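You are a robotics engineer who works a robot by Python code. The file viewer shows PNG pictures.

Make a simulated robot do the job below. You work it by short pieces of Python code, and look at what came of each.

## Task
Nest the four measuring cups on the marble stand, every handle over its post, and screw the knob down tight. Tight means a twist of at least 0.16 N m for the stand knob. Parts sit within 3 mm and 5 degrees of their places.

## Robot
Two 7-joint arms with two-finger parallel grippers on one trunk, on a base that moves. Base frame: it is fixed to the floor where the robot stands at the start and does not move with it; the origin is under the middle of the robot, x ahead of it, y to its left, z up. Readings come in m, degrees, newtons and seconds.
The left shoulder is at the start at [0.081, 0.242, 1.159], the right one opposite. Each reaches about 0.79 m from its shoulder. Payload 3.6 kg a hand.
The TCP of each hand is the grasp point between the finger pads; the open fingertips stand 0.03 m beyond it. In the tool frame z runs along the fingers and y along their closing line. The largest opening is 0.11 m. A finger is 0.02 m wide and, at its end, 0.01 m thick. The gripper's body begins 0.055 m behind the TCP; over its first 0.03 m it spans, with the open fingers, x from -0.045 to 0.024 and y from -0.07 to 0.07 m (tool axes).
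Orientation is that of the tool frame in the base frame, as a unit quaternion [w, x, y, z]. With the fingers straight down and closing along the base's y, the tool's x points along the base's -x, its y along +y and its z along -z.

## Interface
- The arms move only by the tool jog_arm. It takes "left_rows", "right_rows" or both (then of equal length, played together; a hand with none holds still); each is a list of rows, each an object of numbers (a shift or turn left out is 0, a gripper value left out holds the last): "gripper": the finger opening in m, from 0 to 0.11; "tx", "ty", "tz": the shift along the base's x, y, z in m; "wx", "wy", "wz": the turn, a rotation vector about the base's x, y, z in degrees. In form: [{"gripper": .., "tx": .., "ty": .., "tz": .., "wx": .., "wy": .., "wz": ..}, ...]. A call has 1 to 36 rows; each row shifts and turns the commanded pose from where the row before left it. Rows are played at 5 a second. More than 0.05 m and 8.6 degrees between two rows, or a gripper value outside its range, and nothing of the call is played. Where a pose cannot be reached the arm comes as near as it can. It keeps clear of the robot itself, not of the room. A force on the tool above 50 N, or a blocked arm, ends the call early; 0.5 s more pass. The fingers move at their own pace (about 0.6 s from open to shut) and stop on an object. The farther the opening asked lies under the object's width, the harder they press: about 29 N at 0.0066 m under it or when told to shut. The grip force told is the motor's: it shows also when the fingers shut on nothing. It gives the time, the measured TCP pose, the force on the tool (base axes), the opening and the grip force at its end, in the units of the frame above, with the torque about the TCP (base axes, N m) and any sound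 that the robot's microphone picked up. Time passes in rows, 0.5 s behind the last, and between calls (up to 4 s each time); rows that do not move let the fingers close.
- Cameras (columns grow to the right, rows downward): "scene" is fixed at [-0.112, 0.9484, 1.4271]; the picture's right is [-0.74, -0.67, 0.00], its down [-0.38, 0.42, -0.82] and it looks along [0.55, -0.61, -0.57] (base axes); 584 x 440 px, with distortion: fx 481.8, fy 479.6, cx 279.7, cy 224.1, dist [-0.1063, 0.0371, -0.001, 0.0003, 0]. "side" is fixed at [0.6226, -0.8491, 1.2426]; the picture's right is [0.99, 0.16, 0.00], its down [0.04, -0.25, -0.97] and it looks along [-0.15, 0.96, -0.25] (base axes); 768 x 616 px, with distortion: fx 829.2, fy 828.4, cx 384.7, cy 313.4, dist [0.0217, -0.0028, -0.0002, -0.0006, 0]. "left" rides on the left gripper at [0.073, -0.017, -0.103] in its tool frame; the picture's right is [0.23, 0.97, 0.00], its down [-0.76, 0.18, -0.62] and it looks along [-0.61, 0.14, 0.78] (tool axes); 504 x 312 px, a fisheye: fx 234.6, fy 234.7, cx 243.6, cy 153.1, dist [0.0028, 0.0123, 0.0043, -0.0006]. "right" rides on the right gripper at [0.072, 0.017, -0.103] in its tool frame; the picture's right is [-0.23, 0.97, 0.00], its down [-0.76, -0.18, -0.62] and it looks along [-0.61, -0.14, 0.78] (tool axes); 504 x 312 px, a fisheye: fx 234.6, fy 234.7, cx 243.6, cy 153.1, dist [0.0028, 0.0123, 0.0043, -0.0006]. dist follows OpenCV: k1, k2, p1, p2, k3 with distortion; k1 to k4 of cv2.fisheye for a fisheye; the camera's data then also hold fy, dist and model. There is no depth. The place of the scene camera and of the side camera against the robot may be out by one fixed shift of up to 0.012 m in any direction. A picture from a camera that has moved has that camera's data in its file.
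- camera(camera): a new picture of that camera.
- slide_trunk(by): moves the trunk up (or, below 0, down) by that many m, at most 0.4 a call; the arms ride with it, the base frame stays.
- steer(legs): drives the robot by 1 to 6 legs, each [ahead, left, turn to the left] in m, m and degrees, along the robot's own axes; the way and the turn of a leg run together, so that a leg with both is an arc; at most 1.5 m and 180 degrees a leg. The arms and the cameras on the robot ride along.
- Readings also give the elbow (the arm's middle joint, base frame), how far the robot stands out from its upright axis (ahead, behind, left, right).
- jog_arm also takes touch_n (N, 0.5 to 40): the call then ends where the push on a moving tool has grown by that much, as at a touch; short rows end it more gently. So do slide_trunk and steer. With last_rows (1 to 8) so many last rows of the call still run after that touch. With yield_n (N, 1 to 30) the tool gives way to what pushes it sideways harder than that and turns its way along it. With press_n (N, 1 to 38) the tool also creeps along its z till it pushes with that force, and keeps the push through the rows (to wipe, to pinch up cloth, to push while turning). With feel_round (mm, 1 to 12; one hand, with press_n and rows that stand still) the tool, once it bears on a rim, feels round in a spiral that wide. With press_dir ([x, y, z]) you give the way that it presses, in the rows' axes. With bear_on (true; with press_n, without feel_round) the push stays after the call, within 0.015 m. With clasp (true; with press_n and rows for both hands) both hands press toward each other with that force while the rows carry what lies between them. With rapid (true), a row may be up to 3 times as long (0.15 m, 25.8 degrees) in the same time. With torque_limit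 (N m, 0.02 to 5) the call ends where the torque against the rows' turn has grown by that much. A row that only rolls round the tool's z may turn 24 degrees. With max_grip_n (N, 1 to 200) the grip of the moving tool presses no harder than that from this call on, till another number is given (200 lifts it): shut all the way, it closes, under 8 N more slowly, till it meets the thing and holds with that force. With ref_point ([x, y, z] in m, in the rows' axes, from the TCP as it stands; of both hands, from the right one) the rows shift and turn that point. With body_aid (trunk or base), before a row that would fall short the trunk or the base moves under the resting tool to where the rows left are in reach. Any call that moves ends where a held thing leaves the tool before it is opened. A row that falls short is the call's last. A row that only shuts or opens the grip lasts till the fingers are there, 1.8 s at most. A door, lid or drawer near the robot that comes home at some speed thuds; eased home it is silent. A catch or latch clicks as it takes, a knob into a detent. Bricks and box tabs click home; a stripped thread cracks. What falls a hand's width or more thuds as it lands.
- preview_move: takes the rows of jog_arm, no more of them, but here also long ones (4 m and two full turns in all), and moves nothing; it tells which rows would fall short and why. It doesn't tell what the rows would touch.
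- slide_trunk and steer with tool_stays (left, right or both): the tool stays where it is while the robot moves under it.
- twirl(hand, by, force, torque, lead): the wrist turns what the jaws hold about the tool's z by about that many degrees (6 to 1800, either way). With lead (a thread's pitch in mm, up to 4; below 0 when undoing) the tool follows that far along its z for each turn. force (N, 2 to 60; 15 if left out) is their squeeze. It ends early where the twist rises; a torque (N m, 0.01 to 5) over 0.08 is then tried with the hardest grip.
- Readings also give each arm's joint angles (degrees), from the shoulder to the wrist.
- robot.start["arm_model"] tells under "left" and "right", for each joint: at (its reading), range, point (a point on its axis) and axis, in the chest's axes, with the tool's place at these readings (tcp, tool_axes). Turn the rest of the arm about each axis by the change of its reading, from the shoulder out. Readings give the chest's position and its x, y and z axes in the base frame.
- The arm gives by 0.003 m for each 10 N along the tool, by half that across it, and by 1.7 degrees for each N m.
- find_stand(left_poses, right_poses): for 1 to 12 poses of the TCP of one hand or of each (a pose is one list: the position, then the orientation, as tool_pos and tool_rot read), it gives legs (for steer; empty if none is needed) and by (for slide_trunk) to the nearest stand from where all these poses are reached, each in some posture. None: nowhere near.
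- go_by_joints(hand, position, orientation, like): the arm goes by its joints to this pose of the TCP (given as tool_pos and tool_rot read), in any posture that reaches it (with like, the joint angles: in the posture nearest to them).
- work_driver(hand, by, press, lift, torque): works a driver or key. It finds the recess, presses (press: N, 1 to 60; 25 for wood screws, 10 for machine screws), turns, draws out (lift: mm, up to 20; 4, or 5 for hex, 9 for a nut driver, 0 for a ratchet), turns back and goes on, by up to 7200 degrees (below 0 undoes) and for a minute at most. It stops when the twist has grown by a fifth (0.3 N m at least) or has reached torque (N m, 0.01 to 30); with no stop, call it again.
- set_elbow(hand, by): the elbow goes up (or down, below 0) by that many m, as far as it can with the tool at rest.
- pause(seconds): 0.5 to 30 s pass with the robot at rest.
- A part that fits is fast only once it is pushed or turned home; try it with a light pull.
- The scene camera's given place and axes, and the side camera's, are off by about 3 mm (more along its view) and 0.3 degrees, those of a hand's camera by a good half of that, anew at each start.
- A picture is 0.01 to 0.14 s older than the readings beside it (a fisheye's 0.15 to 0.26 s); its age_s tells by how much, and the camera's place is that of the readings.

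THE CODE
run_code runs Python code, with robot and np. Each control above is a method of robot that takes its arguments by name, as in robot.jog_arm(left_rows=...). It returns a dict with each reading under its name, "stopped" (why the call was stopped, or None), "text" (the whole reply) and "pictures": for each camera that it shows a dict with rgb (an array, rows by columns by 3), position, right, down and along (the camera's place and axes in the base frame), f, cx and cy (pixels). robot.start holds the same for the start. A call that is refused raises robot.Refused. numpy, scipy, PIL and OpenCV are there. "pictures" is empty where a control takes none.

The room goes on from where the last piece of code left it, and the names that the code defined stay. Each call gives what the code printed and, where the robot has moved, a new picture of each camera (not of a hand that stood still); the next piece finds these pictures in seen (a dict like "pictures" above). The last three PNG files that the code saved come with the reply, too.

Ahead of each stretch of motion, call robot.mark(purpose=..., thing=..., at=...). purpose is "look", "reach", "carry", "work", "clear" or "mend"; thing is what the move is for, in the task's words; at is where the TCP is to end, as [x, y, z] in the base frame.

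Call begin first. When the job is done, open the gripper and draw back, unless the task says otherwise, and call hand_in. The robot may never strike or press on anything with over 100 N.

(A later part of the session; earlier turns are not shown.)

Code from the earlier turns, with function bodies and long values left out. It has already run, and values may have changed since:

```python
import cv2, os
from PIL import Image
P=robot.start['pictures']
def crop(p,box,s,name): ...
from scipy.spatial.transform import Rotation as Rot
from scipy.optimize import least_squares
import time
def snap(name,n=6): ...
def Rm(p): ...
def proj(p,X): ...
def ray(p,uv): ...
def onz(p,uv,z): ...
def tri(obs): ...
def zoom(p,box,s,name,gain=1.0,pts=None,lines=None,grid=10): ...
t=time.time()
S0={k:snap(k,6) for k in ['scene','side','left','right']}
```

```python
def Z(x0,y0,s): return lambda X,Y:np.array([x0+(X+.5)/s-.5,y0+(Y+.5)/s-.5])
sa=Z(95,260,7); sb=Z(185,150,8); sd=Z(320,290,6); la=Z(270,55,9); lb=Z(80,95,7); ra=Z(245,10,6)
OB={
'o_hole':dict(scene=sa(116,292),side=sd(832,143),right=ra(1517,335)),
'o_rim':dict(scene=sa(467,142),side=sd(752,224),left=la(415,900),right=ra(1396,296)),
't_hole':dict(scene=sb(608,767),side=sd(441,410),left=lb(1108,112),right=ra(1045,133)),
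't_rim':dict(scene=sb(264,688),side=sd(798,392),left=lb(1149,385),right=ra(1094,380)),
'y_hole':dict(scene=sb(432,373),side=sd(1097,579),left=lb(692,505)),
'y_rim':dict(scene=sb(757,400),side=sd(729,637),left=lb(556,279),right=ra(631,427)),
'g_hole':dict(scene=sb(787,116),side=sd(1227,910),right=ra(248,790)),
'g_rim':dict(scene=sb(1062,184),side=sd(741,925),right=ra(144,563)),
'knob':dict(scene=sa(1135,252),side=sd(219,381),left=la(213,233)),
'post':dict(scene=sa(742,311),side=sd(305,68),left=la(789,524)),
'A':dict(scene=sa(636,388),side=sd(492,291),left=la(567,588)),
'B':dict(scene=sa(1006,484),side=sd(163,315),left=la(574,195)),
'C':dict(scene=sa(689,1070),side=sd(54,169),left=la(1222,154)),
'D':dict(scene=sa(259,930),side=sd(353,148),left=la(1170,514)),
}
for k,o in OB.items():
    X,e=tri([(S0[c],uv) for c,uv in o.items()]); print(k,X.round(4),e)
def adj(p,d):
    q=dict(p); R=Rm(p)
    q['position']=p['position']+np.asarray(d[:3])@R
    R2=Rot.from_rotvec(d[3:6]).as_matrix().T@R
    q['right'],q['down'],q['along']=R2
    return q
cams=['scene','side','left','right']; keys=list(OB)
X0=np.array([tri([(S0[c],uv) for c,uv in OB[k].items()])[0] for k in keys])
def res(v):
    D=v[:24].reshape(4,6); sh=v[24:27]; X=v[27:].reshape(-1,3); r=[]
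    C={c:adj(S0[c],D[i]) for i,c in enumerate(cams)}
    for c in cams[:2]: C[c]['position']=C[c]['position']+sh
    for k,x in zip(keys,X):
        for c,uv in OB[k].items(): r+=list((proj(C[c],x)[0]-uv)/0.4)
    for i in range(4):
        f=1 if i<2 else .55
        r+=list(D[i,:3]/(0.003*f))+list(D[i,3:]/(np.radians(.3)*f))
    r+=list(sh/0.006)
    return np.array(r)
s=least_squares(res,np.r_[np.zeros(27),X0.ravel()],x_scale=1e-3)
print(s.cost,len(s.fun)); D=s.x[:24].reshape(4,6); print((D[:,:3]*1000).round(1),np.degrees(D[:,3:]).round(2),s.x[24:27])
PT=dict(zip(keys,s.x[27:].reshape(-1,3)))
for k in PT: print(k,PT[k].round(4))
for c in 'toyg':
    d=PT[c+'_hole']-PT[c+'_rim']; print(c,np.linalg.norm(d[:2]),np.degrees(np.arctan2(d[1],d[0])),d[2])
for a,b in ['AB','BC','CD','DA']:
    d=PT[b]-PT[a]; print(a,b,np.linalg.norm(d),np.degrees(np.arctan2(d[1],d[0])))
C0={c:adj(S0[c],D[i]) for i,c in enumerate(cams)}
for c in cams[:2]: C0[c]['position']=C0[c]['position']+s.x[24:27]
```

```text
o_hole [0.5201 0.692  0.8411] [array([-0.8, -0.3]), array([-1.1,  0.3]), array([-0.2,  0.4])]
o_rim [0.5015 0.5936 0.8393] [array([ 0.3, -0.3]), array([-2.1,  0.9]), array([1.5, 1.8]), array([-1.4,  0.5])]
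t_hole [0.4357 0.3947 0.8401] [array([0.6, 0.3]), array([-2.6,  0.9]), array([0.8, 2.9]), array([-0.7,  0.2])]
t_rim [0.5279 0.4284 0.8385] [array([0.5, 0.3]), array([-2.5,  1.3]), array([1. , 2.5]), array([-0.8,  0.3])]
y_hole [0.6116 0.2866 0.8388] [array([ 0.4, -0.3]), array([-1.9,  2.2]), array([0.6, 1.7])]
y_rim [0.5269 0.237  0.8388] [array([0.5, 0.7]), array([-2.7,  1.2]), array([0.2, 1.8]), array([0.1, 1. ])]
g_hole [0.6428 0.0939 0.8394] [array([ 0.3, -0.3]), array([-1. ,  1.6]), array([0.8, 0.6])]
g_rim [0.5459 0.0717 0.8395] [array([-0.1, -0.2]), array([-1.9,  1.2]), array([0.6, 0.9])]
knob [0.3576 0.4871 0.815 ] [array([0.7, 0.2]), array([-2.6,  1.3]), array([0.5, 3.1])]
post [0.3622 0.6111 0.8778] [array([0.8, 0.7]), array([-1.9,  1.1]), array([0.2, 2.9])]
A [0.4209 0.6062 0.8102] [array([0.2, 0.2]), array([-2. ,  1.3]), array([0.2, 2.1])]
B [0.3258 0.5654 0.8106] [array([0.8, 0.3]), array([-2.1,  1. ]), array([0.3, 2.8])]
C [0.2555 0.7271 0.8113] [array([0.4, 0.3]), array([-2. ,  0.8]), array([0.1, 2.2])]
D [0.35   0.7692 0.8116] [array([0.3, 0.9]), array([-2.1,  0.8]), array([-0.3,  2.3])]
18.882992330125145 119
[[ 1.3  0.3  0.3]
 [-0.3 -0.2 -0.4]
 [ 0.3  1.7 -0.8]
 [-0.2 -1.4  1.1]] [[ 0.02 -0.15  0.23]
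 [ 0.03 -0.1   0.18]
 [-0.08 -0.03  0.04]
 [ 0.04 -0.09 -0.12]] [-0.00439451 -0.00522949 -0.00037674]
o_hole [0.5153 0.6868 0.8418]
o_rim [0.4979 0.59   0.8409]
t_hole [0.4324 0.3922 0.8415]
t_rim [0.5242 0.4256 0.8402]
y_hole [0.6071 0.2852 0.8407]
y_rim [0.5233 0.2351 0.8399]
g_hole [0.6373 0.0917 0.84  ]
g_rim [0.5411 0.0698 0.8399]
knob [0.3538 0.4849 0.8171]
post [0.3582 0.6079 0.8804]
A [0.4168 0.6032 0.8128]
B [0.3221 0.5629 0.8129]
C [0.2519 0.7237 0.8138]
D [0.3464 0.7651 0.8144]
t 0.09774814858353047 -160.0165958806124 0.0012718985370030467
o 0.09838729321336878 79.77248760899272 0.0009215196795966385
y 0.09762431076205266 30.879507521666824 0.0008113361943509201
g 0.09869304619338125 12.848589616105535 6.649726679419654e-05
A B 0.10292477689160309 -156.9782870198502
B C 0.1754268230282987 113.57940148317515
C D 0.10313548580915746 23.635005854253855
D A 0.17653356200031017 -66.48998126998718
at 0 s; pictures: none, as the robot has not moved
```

```python
AM=robot.start['arm_model']['left']
def fk(q,st=robot.start,allp=False):
    R=np.eye(3); t=np.zeros(3); pts=[]
    for i in range(7):
        a=np.array(AM['axis'][i]); a/=np.linalg.norm(a); p=np.array(AM['point'][i])
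        pts.append(R@p+t)
        Ri=Rot.from_rotvec(a*np.radians(q[i]-AM['at'][i])).as_matrix()
        t=t+R@(p-Ri@p); R=R@Ri
    Cx=np.array(st['chest axes']).T; c=np.array(st['chest position'])
    pos=Cx@(R@np.array(AM['tcp'])+t)+c; Rt=Cx@R@np.array(AM['tool_axes']).T
    if allp: return pos,Rt,np.array(pts)@Cx.T+c
    return pos,Rt
q0=np.array(robot.start['left_joint angles'])
print(fk(q0,allp=True))
def Rdown(yaw): # tool x azimuth
    a=np.radians(yaw); x=np.array([np.cos(a),np.sin(a),0]); z=np.array([0,0,-1.]); return np.c_[x,np.cross(z,x),z]
lo,hi=np.array(AM['range']).T
def ik(pos,R,qs,w=1e-4,free7=False,st=robot.start):
    l=lo.copy(); h=hi.copy()
    if free7: l[6]=-720; h[6]=720
    def f(q):
        p,Rt=fk(q,st); return np.r_[p-pos,0.3*Rot.from_matrix(Rt@R.T).as_rotvec(),w*np.radians(q-qs)*np.array([1,1,1,1,1,1,.05])*30]
    s=least_squares(f,np.clip(qs,l+.1,h-.1),bounds=(l,h)); return s.x,np.linalg.norm(s.fun[:6])
G={}
for c in 'tyog':
    d=PT[c+'_hole']-PT[c+'_rim']; yaw=np.degrees(np.arctan2(d[1],d[0])); u=d/np.linalg.norm(d)
    g=PT[c+'_hole']-0.038*u; g[2]=0.865; G[c]=(g,yaw)
u=np.array([np.cos(np.radians(-66.5)),np.sin(np.radians(-66.5)),0]); g=PT['post']-0.038*u; g[2]=.885; G['p']=(g,-66.5)
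rng=np.random.default_rng(0)
for c in 'tpyog':
    print(c,G[c])
    out=[]
    for i in range(14):
        q,e=ik(G[c][0],Rdown(G[c][1]),rng.uniform(lo,hi),w=1e-6,free7=True)
        if e<1e-3:
            q[6]=(q[6]+180)%360-180; out.append((np.sign(q[5]),fk(q,allp=True)[2][3][2],q))
    for o in sorted(out,key=lambda o:o[:2]): print('  ',o[2].round(0),fk(o[2],allp=True)[2][3].round(2))
```

```text
(array([0.28928129, 0.37184625, 1.14118546]), array([[-1.00007893e+00,  1.51212759e-03, -7.34960814e-04],
       [ 1.41933493e-03,  1.00000015e+00,  1.12185483e-03],
       [ 7.36398297e-04,  1.18440513e-03, -1.00007758e+00]]), array([[0.08104904, 0.17390004, 1.15874302],
       [0.08104903, 0.24190004, 1.15872942],
       [0.0537    , 0.30686422, 1.22027628],
       [0.01758479, 0.46199649, 1.37250966],
       [0.11269876, 0.44488233, 1.37294961],
       [0.28942693, 0.37165209, 1.33121135],
       [0.28944517, 0.37170835, 1.27618261]]))
t (array([0.46806379, 0.40514204, 0.865     ]), np.float64(-160.0165958806124))
   [105. -21. 116.  99. -69. -77. -35.] [0.38 0.16 1.17]
   [-45. 132.  15.  99. 126. -50.  59.] [0.27 0.47 1.26]
   [ 127.   -2.  147.   99. -112.  -42.  -35.] [0.37 0.25 1.28]
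   [ 32.  37.  -3.  99. 148. 163. 136.] [0.2  0.43 0.94]
   [ 33.  42.  -8.  99. 164. 152. 151.] [0.2  0.45 0.96]
   [  41.   57.  -29.   99. -160.  125. -180.] [0.2  0.5  1.02]
   [  47.   62.  -40.   99. -150.  116. -173.] [0.2  0.51 1.04]
   [  71.   69.  -73.   99. -132.   99. -160.] [0.21 0.52 1.1 ]
   [ 113.   66. -127.   99. -110.   77. -150.] [0.23 0.52 1.18]
   [ -62.  116.   46.   99. -106.   73. -149.] [0.24 0.51 1.19]
   [ -55.  120.   36.   99. -100.   67. -148.] [0.24 0.5  1.21]
   [ 127.   59. -147.   99.  -98.   65. -147.] [0.25 0.5  1.21]
   [126.  -2. 147.  99.  47.  43. 123.] [0.37 0.25 1.28]
   [127.  -2. 147.  99.  46.  42. 123.] [0.37 0.25 1.28]
p (array([0.3430835 , 0.64274728, 0.885     ]), -66.5)
   [  18.   46.   38.   84.  107. -164.  153.] [0.13 0.48 0.96]
   [   8.   55.   32.   84.  105. -143.  145.] [0.1  0.51 0.99]
   [ -19.   75.   30.   84.  111. -108.  134.] [0.07 0.55 1.09]
   [ 118.   97. -121.   84.  117.  -92.  128.] [0.08 0.55 1.14]
   [ 98.  17. 104.  84. -63. -91.  39.] [0.37 0.36 1.14]
   [ -35.  135.  -39.   84. -164.  -42.   64.] [0.25 0.47 1.29]
   [ 52.  22.  64.  84.  73. 164. 140.] [0.28 0.38 0.96]
   [ 81.  16.  89.  84.  71. 115. 157.] [0.36 0.35 1.07]
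   [ -52.   83.   51.   84. -121.   94. -107.] [0.07 0.55 1.13]
   [  44.   97.  -57.   84. -104.   81. -102.] [0.09 0.55 1.18]
   [111.  22. 116.  84.  54.  73. 174.] [0.36 0.38 1.2 ]
y (array([0.57450269, 0.26573292, 0.865     ]), np.float64(30.879507521666824))
   [  76.   38.  -69.   77.  106. -111.  -77.] [0.32 0.41 1.06]
   [ 118.   25. -147.   77.  140.  -59. -103.] [0.36 0.36 1.23]
   [ 53. -11.  19.  77.  90. 156. -54.] [0.31 0.19 0.95]
   [ 100.   38. -111.   77. -109.   83.   45.] [0.34 0.41 1.15]
   [ 108.   35. -125.   77.  -96.   74.   47.] [0.35 0.4  1.18]
   [115. -23. 140.  77.  44.  62. -24.] [0.37 0.14 1.22]
   [116. -22. 141.  77.  44.  62. -24.] [0.37 0.14 1.22]
   [118. -19. 147.  77.  38.  57. -19.] [0.37 0.15 1.23]
o (array([0.50858283, 0.64942224, 0.865     ]), np.float64(79.77248760899272))
   [  72.   39.   24.   23.   31. -112. -108.] [0.3  0.45 1.07]
   [  72.   47.  -20.   23.   73. -109. -102.] [0.29 0.47 1.08]
   [  83.   54.  -77.   23.  116.  -97. -103.] [0.28 0.48 1.1 ]
   [  91.   32.  109.   23.  -72.  -93. -128.] [0.33 0.43 1.11]
   [  88.   54.  -99.   23.  131.  -92. -105.] [0.28 0.48 1.11]
   [  94.   53. -121.   23.  148.  -87. -108.] [0.29 0.47 1.12]
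   [ 77.  35.  51.  23. 110. 109.  -6.] [0.31 0.44 1.08]
   [ 81.  32.  72.  23.  89. 104.  -7.] [0.32 0.43 1.09]
   [  81.   53.  -70.   23. -129.   98.   18.] [0.28 0.48 1.1 ]
   [ 99.  37. 147.  23.  12.  83.   5.] [0.32 0.44 1.13]
   [  99.   49. -147.   23.  -58.   83.   19.] [0.3  0.47 1.13]
g (array([0.60025193, 0.08329521, 0.865     ]), np.float64(12.848589616105535))
   [  59.  -17.   -4.   58.   46. -141. -100.] [0.33 0.15 0.99]
   [ 60. -23.   8.  58. 106. 137. -33.] [0.32 0.12 0.99]
   [  89.   11.  -90.   58. -128.   99.   30.] [0.39 0.27 1.1 ]
   [ 107.    5. -130.   58.  -81.   73.   36.] [0.39 0.24 1.18]
at 0 s; pictures: none, as the robot has not moved
```

```python
from scipy.interpolate import CubicSpline
ST={'r':robot.start}
def pose(r=None):
    r=r or ST['r']; q=r['left_tool_rot']; return np.array(r['left_tool_pos']),Rot.from_quat([q[1],q[2],q[3],q[0]]).as_matrix()
def yaw_of(R): return np.degrees(np.arctan2(R[1,0],R[0,0]))
def rep(r):
    ST['r']=r; p,R=pose(r)
    print('t',r['clock'],'stop',r['stopped'],'pos',p,'yaw %.2f'%(yaw_of(R)%360),'z',R[:,2].round(4),'open',r['left_opening'],'gf',r['left_finger_force'],'F',r['left_ft_force'],'T',r['left_wrist_torque'],'q',r['left_joint angles'],'elbow',r['left_elbow'])
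    for l in r['text'].split('\n'):
        if not any(l.startswith(k) for k in ['clock','left_','right_','trunk tr','robot x','stands','chest']): print('  >>',l)
    return r
def rounded(pts,rad):
    pts=[np.array(p,float) for p in pts]; out=[pts[0]]
    for i in range(1,len(pts)-1):
        a,b,c=pts[i-1],pts[i],pts[i+1]; la_=np.linalg.norm(b-a); lc=np.linalg.norm(c-b)
        rd=rad[i-1] if np.ndim(rad) else rad
        p0=b+(a-b)/la_*min(rd,la_*(.999 if i==1 else .5)); p1=b+(c-b)/lc*min(rd,lc*(.999 if i==len(pts)-2 else .5))
        for t in np.linspace(0,1,15): out.append((1-t)**2*p0+2*t*(1-t)*b+t*t*p1)
    out.append(pts[-1]); out=np.array(out); s=np.r_[0,np.cumsum(np.linalg.norm(np.diff(out,axis=0),axis=1))]
    return out,s
def mkrows(wps,yaw=None,n=None,grip=None,rad=0.04,v=0.028,rot=(0,1),gw=(0,.8),p0=None,R0=None,level=True):
    if p0 is None: p0,R0=pose()
    pts,s=rounded([p0]+list(wps),rad); y0=yaw_of(R0)%360
    dy=0 if yaw is None else yaw-y0
    if n is None: n=int(max(3,np.ceil(s[-1]/v)+1,np.ceil(abs(dy)/5.2/(rot[1]-rot[0]))))
    t=np.linspace(0,1,n+1); e=lambda x:(lambda c:c*c*(3-2*c))(np.clip(x,0,1))
    X=np.c_[[np.interp(e(t)*s[-1],s,pts[:,k]) for k in range(3)]].T
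    tilt=Rot.from_matrix(Rdown(y0)@R0.T).as_rotvec() if (level and yaw is not None) else np.zeros(3)
    Rs=[Rot.from_rotvec([0,0,np.radians(dy*a)])*Rot.from_rotvec(tilt*a) for a in e((t-rot[0])/(rot[1]-rot[0]))]
    g0=min(0.11,ST['r']['left_opening']); rows=[]
    for i in range(n):
        d=X[i+1]-X[i]; w=np.degrees((Rs[i+1]*Rs[i].inv()).as_rotvec())
        row=dict(zip(['tx','ty','tz','wx','wy','wz'],map(float,np.r_[d,w])))
        if grip is not None: row['gripper']=float(g0+(grip-g0)*np.clip((t[i+1]-gw[0])/(gw[1]-gw[0]),0,1))
        rows.append(row)
    return rows
g,yw=G['t']; hov=g+[0,0,0.045]
rows=mkrows([hov+[0,0,0.06],hov],yaw=200,grip=0.045,rad=.1)
print(len(rows)); print(robot.preview_move(left_rows=rows)['text'])
d=G['p'][0]-g
more=[dict(tz=-0.045),dict(tz=0.09),dict(tx=d[0],ty=d[1],wz=93.5),dict(tz=-0.075),dict(tz=0.075)]
print(robot.preview_move(left_rows=rows+more)['text'])
d=G['y'][0]-G['p'][0]
more+=[dict(tx=d[0],ty=d[1],wz=-82.6),dict(tz=-0.09),dict(tz=0.09),dict(tx=-d[0],ty=-d[1],wz=-97.4),dict(tz=-0.075),dict(tz=0.075)]
d=G['o'][0]-G['p'][0]
more+=[dict(tx=d[0],ty=d[1],wz=146.3),dict(tz=-0.09),dict(tz=0.09),dict(tx=-d[0],ty=-d[1],wz=-146.3),dict(tz=-0.075),dict(tz=0.075)]
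print(robot.preview_move(left_rows=rows+more)['text'])
```

```text
12
every row is in reach
every row is in reach
left hand would fall short: row 19, 25 (row 19: joint 1, 2 at its end (1 is at the shoulder); short by 0.015 m and 0.0 degrees; another posture of the arm reaches the last pose; with body_aid the robot looks for a place from which the rows are in reach)
at 0 s; pictures: scene, side
```

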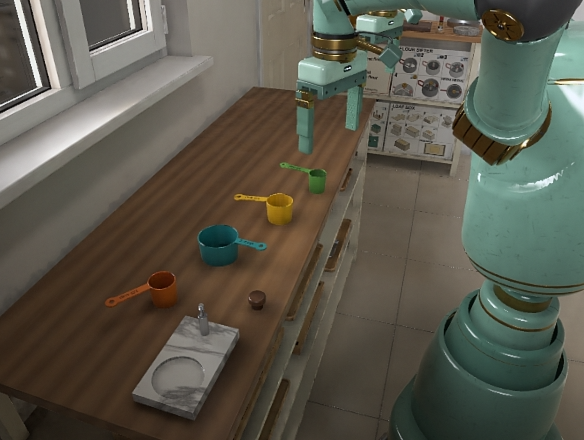

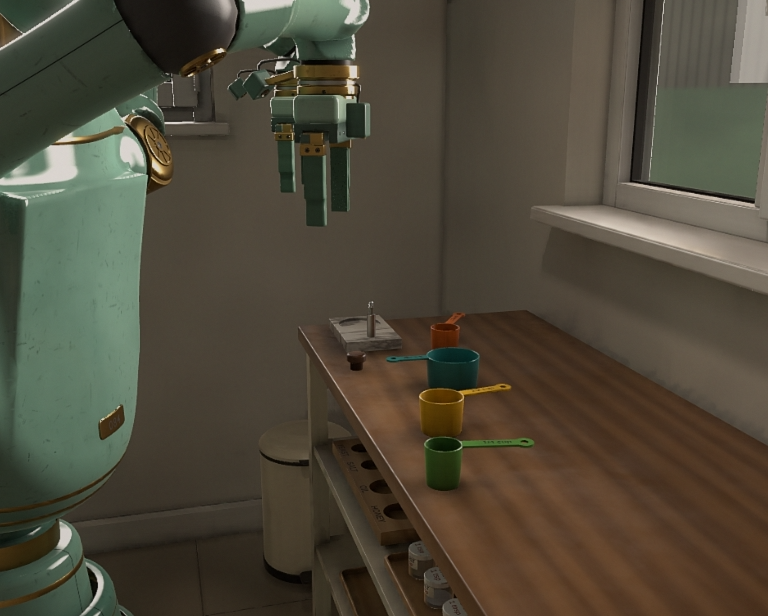

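```python
def pathinfo(qa,qb):
    pa=fk(qa)[0]; pb=fk(qb)[0]; u=(pb-pa)/np.linalg.norm(pb-pa); dev=0; L=0; last=pa; tilt=0; zmin=9
    for t in np.linspace(0,1,41):
        p,R=fk(qa+(qb-qa)*t); d=p-pa; dev=max(dev,np.linalg.norm(d-np.clip(d@u,0,np.linalg.norm(pb-pa))*u)); L+=np.linalg.norm(p-last); last=p; tilt=max(tilt,np.degrees(np.arccos(np.clip(-R[2,2],-1,1)))); zmin=min(zmin,p[2])
    return np.round([dev,L,np.linalg.norm(pb-pa),tilt,zmin],3)
hov=G['t'][0]+[0,0,0.07]
for qs in ([71,69,-73,99,-132,99,-160],[113,66,-127,99,-110,77,-150],[71,69,-73,99,100,-99,90],[50,60,-40,99,90,-115,90],[100,68,-110,99,130,-80,90]):
    q,e=ik(hov,Rdown(200),np.array(qs,float),w=1e-5); print(q.round(0),round(e,4),fk(q,allp=True)[2][3].round(2),pathinfo(q0,q))
# track the later poses from these postures
def track(q,poses,n=12):
    p,R=fk(q); y=yaw_of(R)%360
    for name,p1,y1 in poses:
        emax=0
        for t in np.linspace(0,1,n+1)[1:]:
            q,e=ik(p+(p1-p)*t,Rdown(y+(y1-y)*t),q,w=1e-4); emax=max(emax,e)
        print('  ',name,q.round(0),round(emax,4),fk(q,allp=True)[2][3].round(2)); p,y=p1,y1
up=np.array([0,0,.04])
q,e=ik(hov,Rdown(200),np.array([71,69,-73,99,100,-99,90.]),w=1e-5)
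track(q,[('p',G['p'][0]+up,293.5),('y',G['y'][0]+up,210.9),('p',G['p'][0]+up,113.5),('o',G['o'][0],259.8),('p',G['p'][0]+up,113.5),('g',G['g'][0],192.8),('p',G['p'][0]+up,113.5)])
```

```text
[  80.   71.  -71.  102. -133.  111. -165.] 0.0 [0.21 0.53 1.12] [ 0.245  0.708  0.275 93.17   0.935]
[ 123.   68. -126.  102. -111.   89. -155.] 0.0 [0.21 0.52 1.2 ] [ 0.218  0.724  0.275 90.213  0.935]
[  80.   71.  -71.  103.  120. -111.   87.] 0.0 [0.21 0.53 1.12] [ 0.07   0.322  0.275 11.13   0.935]
[  58.   65.  -43.  103.  120. -126.   93.] 0.0 [0.21 0.52 1.08] [0.066 0.316 0.275 6.416 0.935]
[ 110.   71. -109.  103.  121.  -96.   80.] 0.0 [0.21 0.53 1.17] [ 0.066  0.325  0.275 19.63   0.935]
   p [ 73.  98. -76.  85. 122. -94. 129.] 0.0 [0.07 0.55 1.17]
   y [  84.   40.  -76.   80.  114. -111.  105.] 0.0 [0.33 0.42 1.1 ]
   p [ 75.  97. -77.  85. 122. -94. -50.] 0.0 [0.07 0.55 1.17]
   o [ 83.  54. -76.  23. 115. -97.  78.] 0.0001 [0.28 0.48 1.1 ]
   p [ 76.  97. -78.  85. 122. -94. -50.] 0.0 [0.07 0.55 1.17]
   g [  84.   11.  -81.   58.  107. -105.   92.] 0.0 [0.38 0.27 1.08]
   p [ 78.  97. -79.  85. 122. -95. -50.] 0.0 [0.07 0.55 1.17]
at 0 s; pictures: none, as the robot has not moved
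```

```python
def quat(R):
    q=Rot.from_matrix(R).as_quat(); return [float(q[3]),float(q[0]),float(q[1]),float(q[2])]
hov=G['t'][0]+[0,0,0.055]
robot.mark(purpose='reach',thing='largest measuring cup (teal, 1 cup)',at=[float(v) for v in G['t'][0]])
r=rep(robot.go_by_joints(hand='left',position=hov.tolist(),orientation=quat(Rdown(200)),like=[58,65,-45,102,118,-122,93]))
V={}
def view(name,n=5,fixed=False):
    p=snap('left',n); p['tp'],p['tR']=pose(); p['open']=ST['r']['left_opening']; V[name]=p
    if fixed:
        V[name+'_scene']=snap('scene',3); V[name+'_side']=snap('side',3)
    return p
p=view('t_hov')
print(p['position'],p['tR'].T@(p['position']-p['tp']),r['robot x, y, heading'],r['chest position'])
zoom(p,(100,0,400,200),5,'a.png',1.3,pts=proj(p,[PT['t_hole'],PT['t_rim']]))
```

```text
t 3.0 stop None pos [0.4679 0.4046 0.9197] yaw 200.28 z [ 0.0023 -0.0016 -1.    ] open 0.1099 gf 0.1 F [-0.5, -0.3, -1.0] T [-0.04, -0.01, 0.0] q [58.3, 66.3, -46.2, 102.3, 117.1, -120.7, 90.4] elbow [0.2045, 0.52, 1.0791]
[0.4048 0.3642 1.0231] [ 0.07302456 -0.01626276 -0.10348075] [-0.002, -0.0012, -0.1] [0.0619, 0.0005, 1.1622]
at 3 s; pictures: scene, left, side, a.png
```

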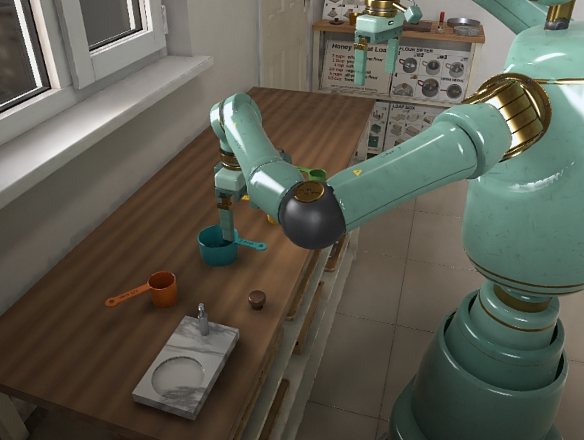

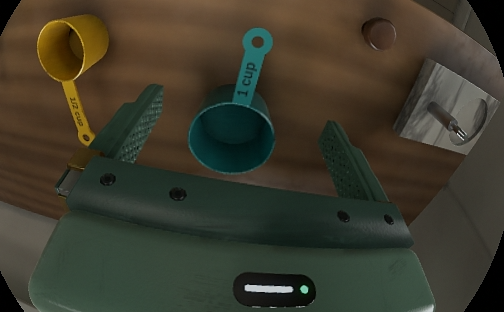

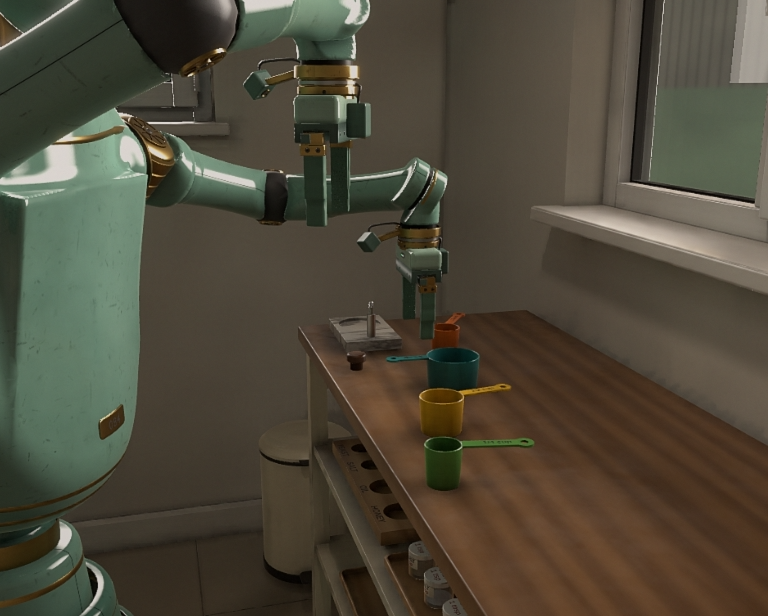

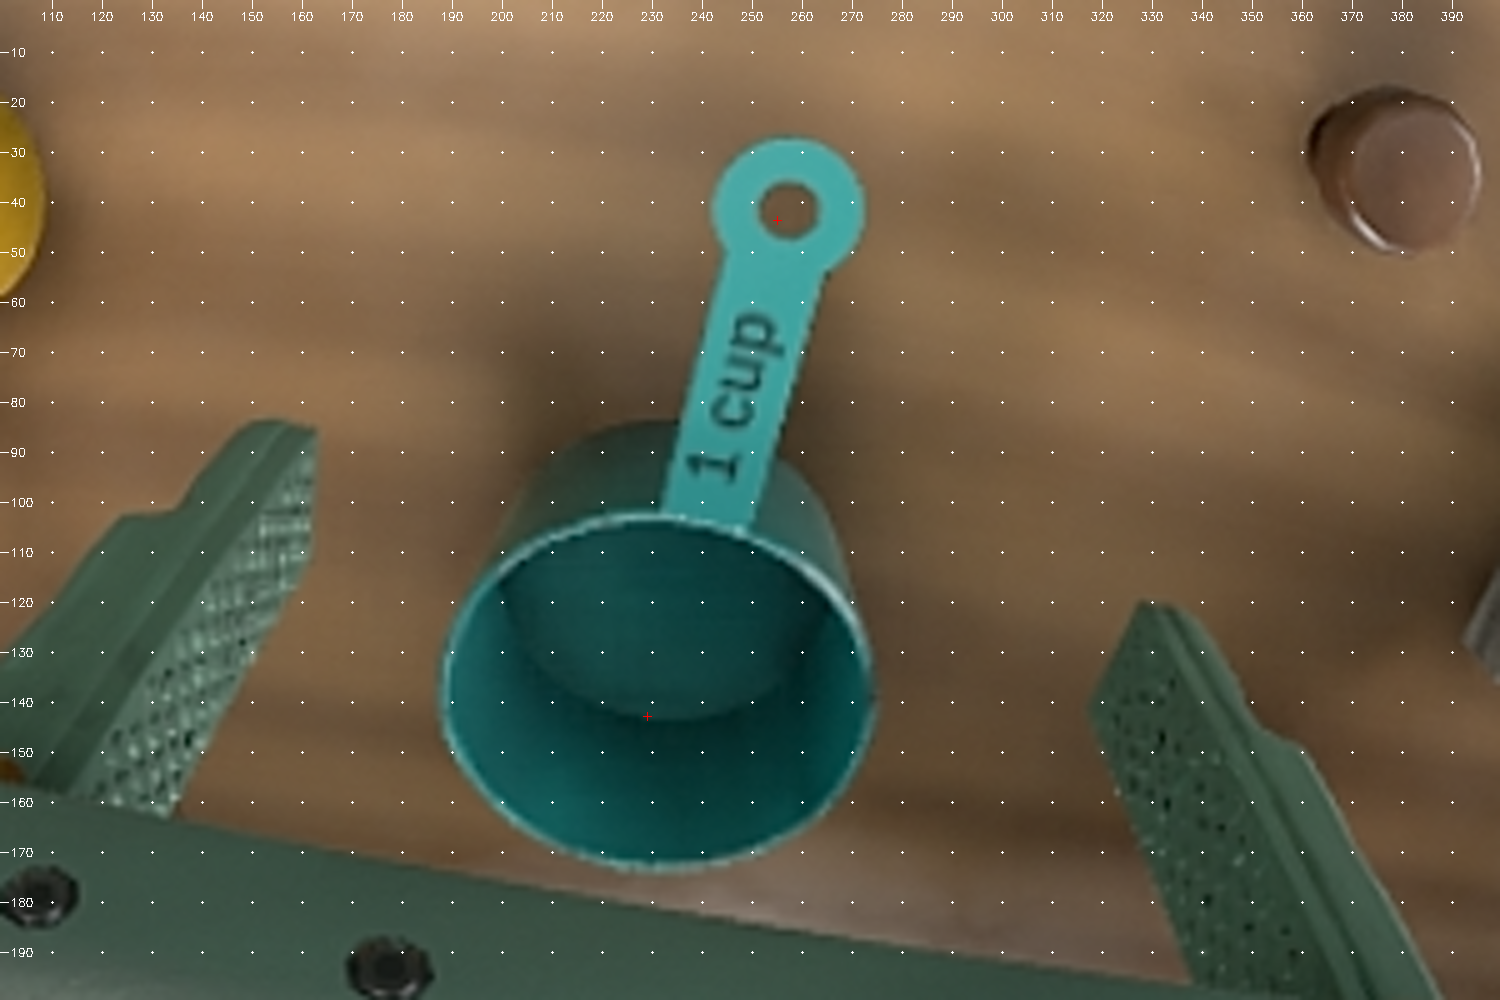

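```python
from scipy.ndimage import map_coordinates, gaussian_filter1d
V['start']=S0['left']; V['start']['tp'],V['start']['tR']=pose(robot.start); V['start']['open']=0.11
for k in ['start','t_hov']:
    p=V[k]; print(k,p['tR'].T@(p['position']-p['tp']),(Rm(p)@p['tR']).round(4))
p=V['t_hov']; print(Rdown(200).T@(p['position']-hov),(Rm(p)@Rdown(200)).round(4)); print((Rm(V['start'])@Rdown(180)).round(4))
L=[]
for sy in (-1,1):
    c=np.array([[.01,sy*.055,-.03],[.01,sy*.055,.03],[-.01,sy*.055,.03],[-.01,sy*.055,-.03]])
    c=np.concatenate([np.linspace(c[i],c[i+1],10) for i in range(3)]); L.append(proj(p,p['tp']+c@p['tR'].T))
a=zoom(p,(100,70,180,170),9,None,2,lines=L); b=zoom(p,(305,105,385,205),9,None,2.5,lines=L)
Image.fromarray(np.hstack([a,b])).save('a.png')
zoom(p,(385,50,504,165),10,'b.png',2)
```

```text
start [ 0.07326405 -0.01804656 -0.1022    ] [[ 0.2278  0.9737  0.001 ]
 [-0.761   0.1787 -0.6235]
 [-0.6073  0.1412  0.7818]]
t_hov [ 0.07302456 -0.01626276 -0.10348075] [[ 2.274e-01  9.738e-01  2.000e-04]
 [-7.611e-01  1.779e-01 -6.238e-01]
 [-6.075e-01  1.417e-01  7.817e-01]]
[ 0.07345152 -0.01683544 -0.1031    ] [[ 0.2322  0.9727  0.0028]
 [-0.7592  0.1831 -0.6246]
 [-0.608   0.1429  0.781 ]]
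[[ 0.2259  0.9742  0.001 ]
 [-0.7614  0.1772 -0.6235]
 [-0.6076  0.14    0.7818]]
at 3 s; pictures: a.png, b.png
```

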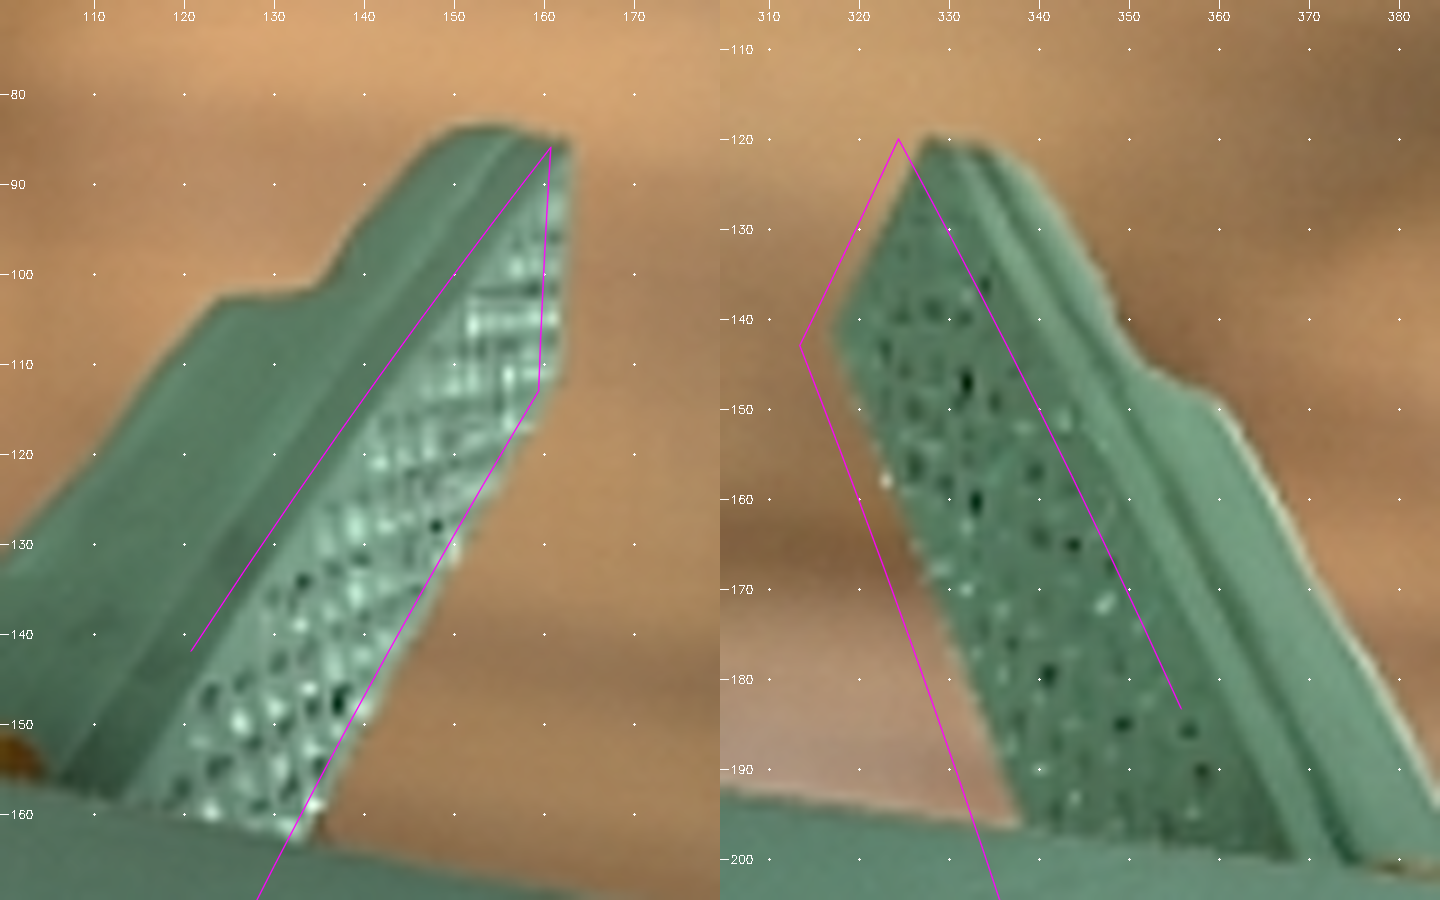

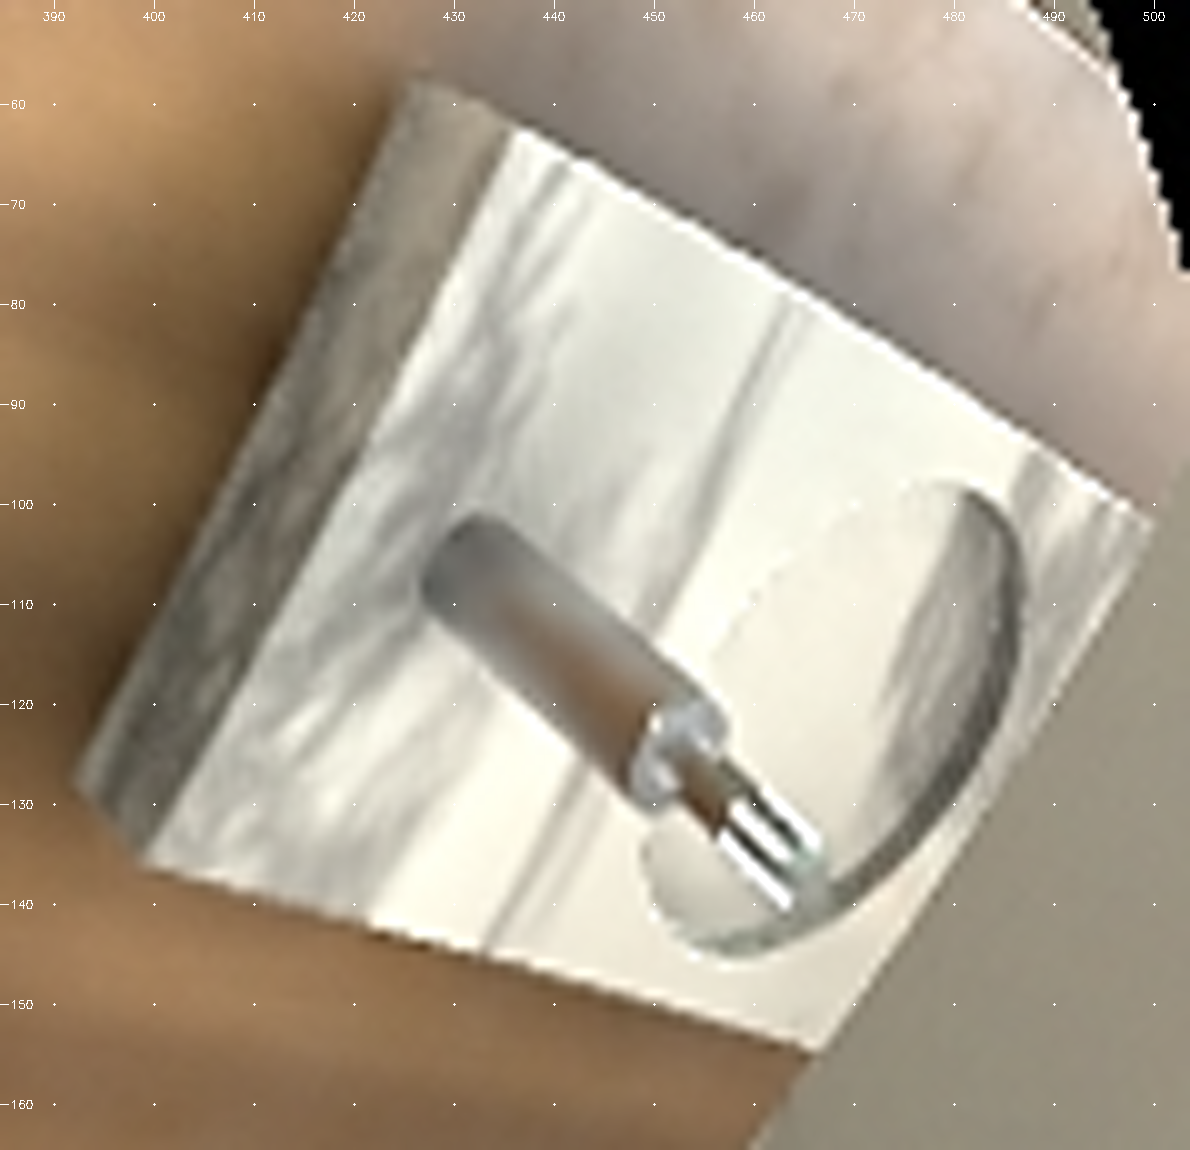

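```python
from scipy.sparse import lil_matrix
CAMP=np.array([0.0731,-0.0170,-0.1029]); CAMR=Rot.from_matrix((Rm(V['start'])@V['start']['tR']+Rm(V['t_hov'])@V['t_hov']['tR'])/2).as_matrix()
V['scene']=S0['scene']; V['side']=S0['side']; V['right']=S0['right']
Q={}; PR={}
def par(n,v,s,mean=None): Q[n]=float(v); PR[n]=(float(v if mean is None else mean),s)
for i,c in enumerate(cams):
    f=1 if i<2 else .55
    for j in range(6): par(f'{c}{j}',D[i,j],(0.003 if j<3 else np.radians(.3))*f,0)
for j in range(3): par(f'sh{j}',s.x[24+j],.006,0)
def kind(v): return 'scene' if v.endswith('scene') else 'side' if v.endswith('side') else 'right' if v.endswith('right') else 'left'
def addview(v,sp=0.0003,sr=np.radians(.06)):
    for j in range(6): par(f'v_{v}{j}',0,sp if j<3 else sr)
def tool(v,Q=Q):
    p=V[v]; R=Rot.from_matrix(Rm(p).T@CAMR).as_matrix(); t=p['position']-R@CAMP
    if f'v_{v}0' in Q:
        d=np.array([Q[f'v_{v}{j}'] for j in range(6)]); t=t+d[:3]; R=Rot.from_rotvec(d[3:]).as_matrix()@R
    return t,R
def cam(v,Q=Q):
    k=kind(v); p=V[v]
    if k=='left':
        t,R=tool(v,Q); p=dict(p); p['position']=t+R@CAMP; p['right'],p['down'],p['along']=CAMR@R.T; p['T']=(t,R)
    q=adj(p,[Q[f'{k}{j}'] for j in range(6)])
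    if k in('scene','side'): q['position']=q['position']+[Q['sh0'],Q['sh1'],Q['sh2']]
    return q
addview('start'); addview('t_hov')
par('zt',0.792,.01); par('H',0.049,.01); par('L',0.098,.003); par('rh',.0046,.001); par('re',.012,.002); par('hw',.008,.002); par('th',.0025,.0006)
par('fz',.03,.0004); par('fw',.01,.0004); par('fo',0,.0004)
for c,r_ in zip('tyog',[.0425,.031,.025,.021]):
    d=PT[c+'_hole']-PT[c+'_rim']; par(c+'x',PT[c+'_rim'][0],.02); par(c+'y',PT[c+'_rim'][1],.02); par(c+'a',np.arctan2(d[1],d[0]),.2); par(c+'R',r_,.005); par(c+'B',r_-.002,.005); par(c+'dH',0,.001)
def cupT(c,Q,p,at):
    # frame: origin rim centre (top), x toward the hole, z up
    if at=='table': return np.array([Q[c+'x'],Q[c+'y'],Q['zt']+Q['H']+Q[c+'dH']]),Rot.from_rotvec([0,0,Q[c+'a']]).as_matrix()
    if at=='hand':
        t,R=p['T']; R0=HOLD[c]@Rot.from_rotvec([Q[c+'h3'],Q[c+'h4'],Q[c+'h5']]).as_matrix()
        hole=np.array([Q[c+'h0'],Q[c+'h1'],Q[c+'h2']]); return t+R@(hole-R0[:,0]*Q['L']),R@R0
    if at=='stand': return np.array([Q[c+'sx'],Q[c+'sy'],Q[c+'sz']]),Rot.from_rotvec([0,0,Q[c+'sa']]).as_matrix()
def cupfeat(c,part,at='table'):
    def f(Q,p,t):
        o,R=cupT(c,Q,p,at); cp=R.T@(p['position']-o); z=np.zeros_like(t); cs=np.c_[np.cos(t),np.sin(t),z]
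        if part=='hole': X=cs*Q['rh']+[Q['L'],0,0]; N=-cs
        elif part=='eye': X=cs*Q['re']+[Q['L'],0,0]; N=cs
        elif part in('e+','e-'):
            sg=1 if part=='e+' else -1; X=np.c_[t,z+sg*Q['hw'],z]; N=np.c_[z,z+sg,z]
        elif part=='rim': X=cs*Q[c+'R']-[0,0,.0004]; N=cs
        elif part=='bot': X=cs*Q[c+'B']-[0,0,Q['H']+Q[c+'dH']]; N=cs
        if part not in('rim','bot'): X[:,2]-=Q['th']*(((cp-X)*N).sum(1)>0)
        return X@R.T+o,N@R.T
    return f
def fingfeat(sy,part):
    def f(Q,p,t):
        o,R=p['T']; z=np.zeros_like(t); y=sy*(p['open']/2+Q['fo'])
        if part=='bot': X=np.c_[t,z+y,z+Q['fz']]; N=np.c_[z,z,z+1]
        elif part=='back': X=np.c_[z-Q['fw'],z+y,t]; N=np.c_[z-1,z,z]
        elif part=='front': X=np.c_[z+Q['fw'],z+y,t]; N=np.c_[z+1,z,z]
        elif part=='tip': X=np.c_[z+Q['fw'],y+sy*t,z+Q['fz']]; N=np.c_[z,z,z+1]
        return X@R.T+o,N@R.T
    return f
CH=dict(t=[-.72,1,0],g=[-.72,1,0],y=[0,1,-1.45],o=[1,0,-2.1],f=[-.75,1,0],m=[-.5,0,1],lum=[.33,.33,.33],dark=[-.33,-.33,-.33])
EO={}; PO={}
def edge(key,v,f,t,ch,sig=.4,wood=False,mask=None): EO[key]=dict(v=v,f=f,t=np.array(t,float),ch=ch,sig=sig,wood=wood,mask=mask)
def measure(e,w):
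    p=cam(e['v']); t=e['t']; X,N=e['f'](Q,p,t); uv=proj(p,X); tg=proj(p,e['f'](Q,p,t+1e-6)[0])-uv; tg/=np.linalg.norm(tg,axis=1)[:,None]
    n=np.c_[-tg[:,1],tg[:,0]]; n*=np.sign(((proj(p,X+N*1e-4)-uv)*n).sum(1))[:,None]
    s_=np.arange(-w-2,w+2.01,.125); g=uv[:,None]+n[:,None]*s_[None,:,None]; im=V[e['v']]['f32']
    rgb=np.stack([cv2.remap(im[...,k].astype(np.float32),g[...,0].astype(np.float32),g[...,1].astype(np.float32),cv2.INTER_CUBIC) for k in range(3)],-1)
    gr3=-gaussian_filter1d(rgb,4.5,axis=1,order=1,mode='nearest')*8
    gr=np.linalg.norm(gr3,axis=2)/1.7 if e['ch']=='any' else gr3@np.array(CH[e['ch']])
    i=gr[:,16:-16].argmax(1)+16; k=np.arange(len(t)); st=gr[k,i]
    ok=(i>16)&(i<len(s_)-17)&(st>3)&(uv[:,0]>2)&(uv[:,1]>2)&(uv[:,0]<im.shape[1]-3)&(uv[:,1]<im.shape[0]-3)
    if e['wood']:
        o=rgb[k,np.minimum(i+16,len(s_)-1)]+1e-3; ok&=(o[:,1]/o[:,0]<.86)&(o[:,1]/o[:,0]>.55)&(o[:,2]/o[:,0]>.3)
    if e['mask'] is not None: ok&=e['mask'](uv)
    e['ok']=ok; e['m']=g[k,i][ok]; e['n']=n[ok]; e['tt']=t[ok]
class Track(dict):
    def __getitem__(s,k): s.used.add(k); return dict.__getitem__(s,k)
def eres(e,Q,p=None):
    p=p or cam(e['v'],Q)
    if 'uv' in e: return (proj(p,e['f'](Q,p))[0]-e['uv'])/e['sig']
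    return ((proj(p,e['f'](Q,p,e['tt'])[0])-e['m'])*e['n']).sum(1)/e['sig']
SD={}
def solve(ws=(2,1.5),only=None,free=None):
    for w in ws:
        for k,e in EO.items():
            if only is None or k.startswith(only) or 'm' not in e: measure(e,w)
        obs=[e for e in EO.values() if len(e['tt'])]+list(PO.values())
        names=[n for n in Q if free is None or free(n)]; idx={n:i for i,n in enumerate(names)}; sg=np.array([PR[n][1] for n in names])
        for it in range(3):
            A=np.eye(len(names)); b=-np.array([(Q[n]-PR[n][0])/PR[n][1] for n in names]); cc={}
            for e in obs:
                v=e['v']
                if v not in cc:
                    T=Track(Q); T.used=set(); cc[v]={None:cam(v,T)}
                    for n in T.used:
                        if n in idx: Q2=dict(Q); Q2[n]+=1e-6; cc[v][n]=cam(v,Q2)
                T=Track(Q); T.used=set(); r=eres(e,T,cc[v][None]); u=[n for n in (T.used|set(cc[v])) if n in idx]
                if not u: continue
                J=[]
                for n in u:
                    Q[n]+=1e-6; J.append(np.clip((eres(e,Q,cc[v].get(n,cc[v][None]))-r)/1e-6,-2e4,2e4)*PR[n][1]); Q[n]-=1e-6
                J=np.array(J).T; wt=1/(1+(r/1.5)**2)*(1 if 'uv' in e else min(1,8/len(r))); ii=[idx[n] for n in u]
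                A[np.ix_(ii,ii)]+=J.T@(J*wt[:,None]); b[ii]-=J.T@(r*wt)
            d=np.linalg.solve(A,b)
            for n,x,s_ in zip(names,d,sg): Q[n]+=x*s_
    for n,x in zip(names,np.sqrt(np.diag(np.linalg.inv(A)))*sg): SD[n]=x
def show(*names): print('  '.join(f'{n}={Q[n]*1000:.2f}({SD.get(n,0)*1000:.2f})' for n in names))
def overlay(v,box,s,name,gain=1.5,extra=[]):
    p=cam(v); L=[proj(p,e['f'](Q,p,e['t'])[0]) for e in EO.values() if e['v']==v]+[proj(p,x) for x in extra]
    im=zoom(V[v],box,s,None,gain,lines=L)
    for e in EO.values():
        if e['v']==v:
            for q in (e['m']-box[:2]+.5)*s-.5: cv2.circle(im,(int(round(q[0])),int(round(q[1]))),1,(255,255,0),-1)
    if name: Image.fromarray(im).save(name)
    return im
def addcup(v,c,at='table',parts=('hole','eye','e+','e-','rim','bot'),wood=True,mask=None,ch=None,sig=.4):
    p=cam(v); o,R=cupT(c,Q,p,at); cp=R.T@(p['position']-o); az=np.arctan2(cp[1],cp[0])
    T={'hole':np.linspace(0,2*np.pi,24),'eye':np.linspace(-2.1,2.1,24),'e+':np.linspace(Q[c+'R']+.005,.084,16),'e-':np.linspace(Q[c+'R']+.005,.084,16),'rim':az+np.pi+np.linspace(-1.55,1.55,40),'bot':az+np.linspace(-1.3,1.3,24)}
    for k in parts: edge(f'{v}:{c}:{k}',v,cupfeat(c,k,at),T[k],ch or c,sig,wood=wood,mask=mask)
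def addfing(v,parts=('bot','back','tip')):
    for sy in(-1,1):
        for k,t in dict(bot=np.linspace(-.008,.008,12),back=np.linspace(-.02,.027,20),tip=np.linspace(.0008,.003,4)).items():
            if k in parts: edge(f'{v}:f{sy}:{k}',v,fingfeat(sy,k),t,'f',wood=True)
addfing('t_hov')
for v,cs in dict(t_hov='ty',start='tyog',right='tyog',scene='tyog',side='tyog').items():
    for c in cs:
        parts=['eye','e+','e-','rim','bot']+(['hole'] if v=='t_hov' and c=='t' else [])
        if (v,c) in [('start','o'),('start','g'),('right','y')]: parts=['rim','bot']
        addcup(v,c,parts=parts)
Q['left0']-=0.001; Q['left4']-=0.004
solve((4,3,2,1.5))
show(*[n for n in Q])
overlay('t_hov',(20,0,400,200),4,'a.png'); overlay('side',(320,290,545,500),5,'b.png'); overlay('scene',(95,150,340,320),6,'c.png')
```

```text
scene0=4.14(2.50)  scene1=-0.08(2.47)  scene2=0.97(2.53)  scene3=3.02(1.83)  scene4=-3.80(2.16)  scene5=5.04(2.05)  side0=1.45(2.49)  side1=-0.70(2.40)  side2=2.36(2.62)  side3=1.13(1.28)  side4=-3.15(1.57)  side5=1.22(2.07)  left0=-1.67(0.24)  left1=1.06(0.34)  left2=0.16(0.80)  left3=-0.47(1.51)  left4=1.69(1.42)  left5=2.30(1.06)  right0=-0.34(0.86)  right1=-1.88(1.08)  right2=-0.38(1.04)  right3=2.67(2.09)  right4=-3.07(1.57)  right5=-0.81(1.28)  sh0=-5.87(2.54)  sh1=-2.92(2.34)  sh2=-1.61(2.63)  v_start0=-0.05(0.28)  v_start1=0.24(0.28)  v_start2=0.16(0.29)  v_start3=-0.04(0.91)  v_start4=-0.13(0.94)  v_start5=0.74(0.89)  v_t_hov0=0.13(0.28)  v_t_hov1=-0.24(0.27)  v_t_hov2=-0.13(0.28)  v_t_hov3=0.53(0.97)  v_t_hov4=0.37(1.01)  v_t_hov5=-0.53(0.93)  zt=791.98(1.01)  H=49.61(0.60)  L=96.90(0.27)  rh=4.75(0.11)  re=11.35(0.10)  hw=7.96(0.07)  th=1.60(0.16)  fz=29.97(0.39)  fw=9.66(0.12)  fo=0.25(0.29)  tx=522.74(0.58)  ty=425.25(0.45)  ta=-2792.05(2.35)  tR=42.52(0.23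)  tB=38.91(0.23)  tdH=1.15(0.53)  yx=522.45(0.62)  yy=234.62(0.48)  ya=551.86(3.52)  yR=29.28(0.22)  yB=28.33(0.28)  ydH=-0.76(0.53)  ox=495.99(0.67)  oy=590.87(0.66)  oa=1402.11(4.80)  oR=24.65(0.32)  oB=22.87(0.43)  odH=-0.71(0.60)  gx=540.47(0.75)  gy=70.31(0.65)  ga=218.74(4.01)  gR=23.49(0.23)  gB=20.12(0.37)  gdH=0.33(0.58)
at 3 s; pictures: a.png, b.png, c.png
```

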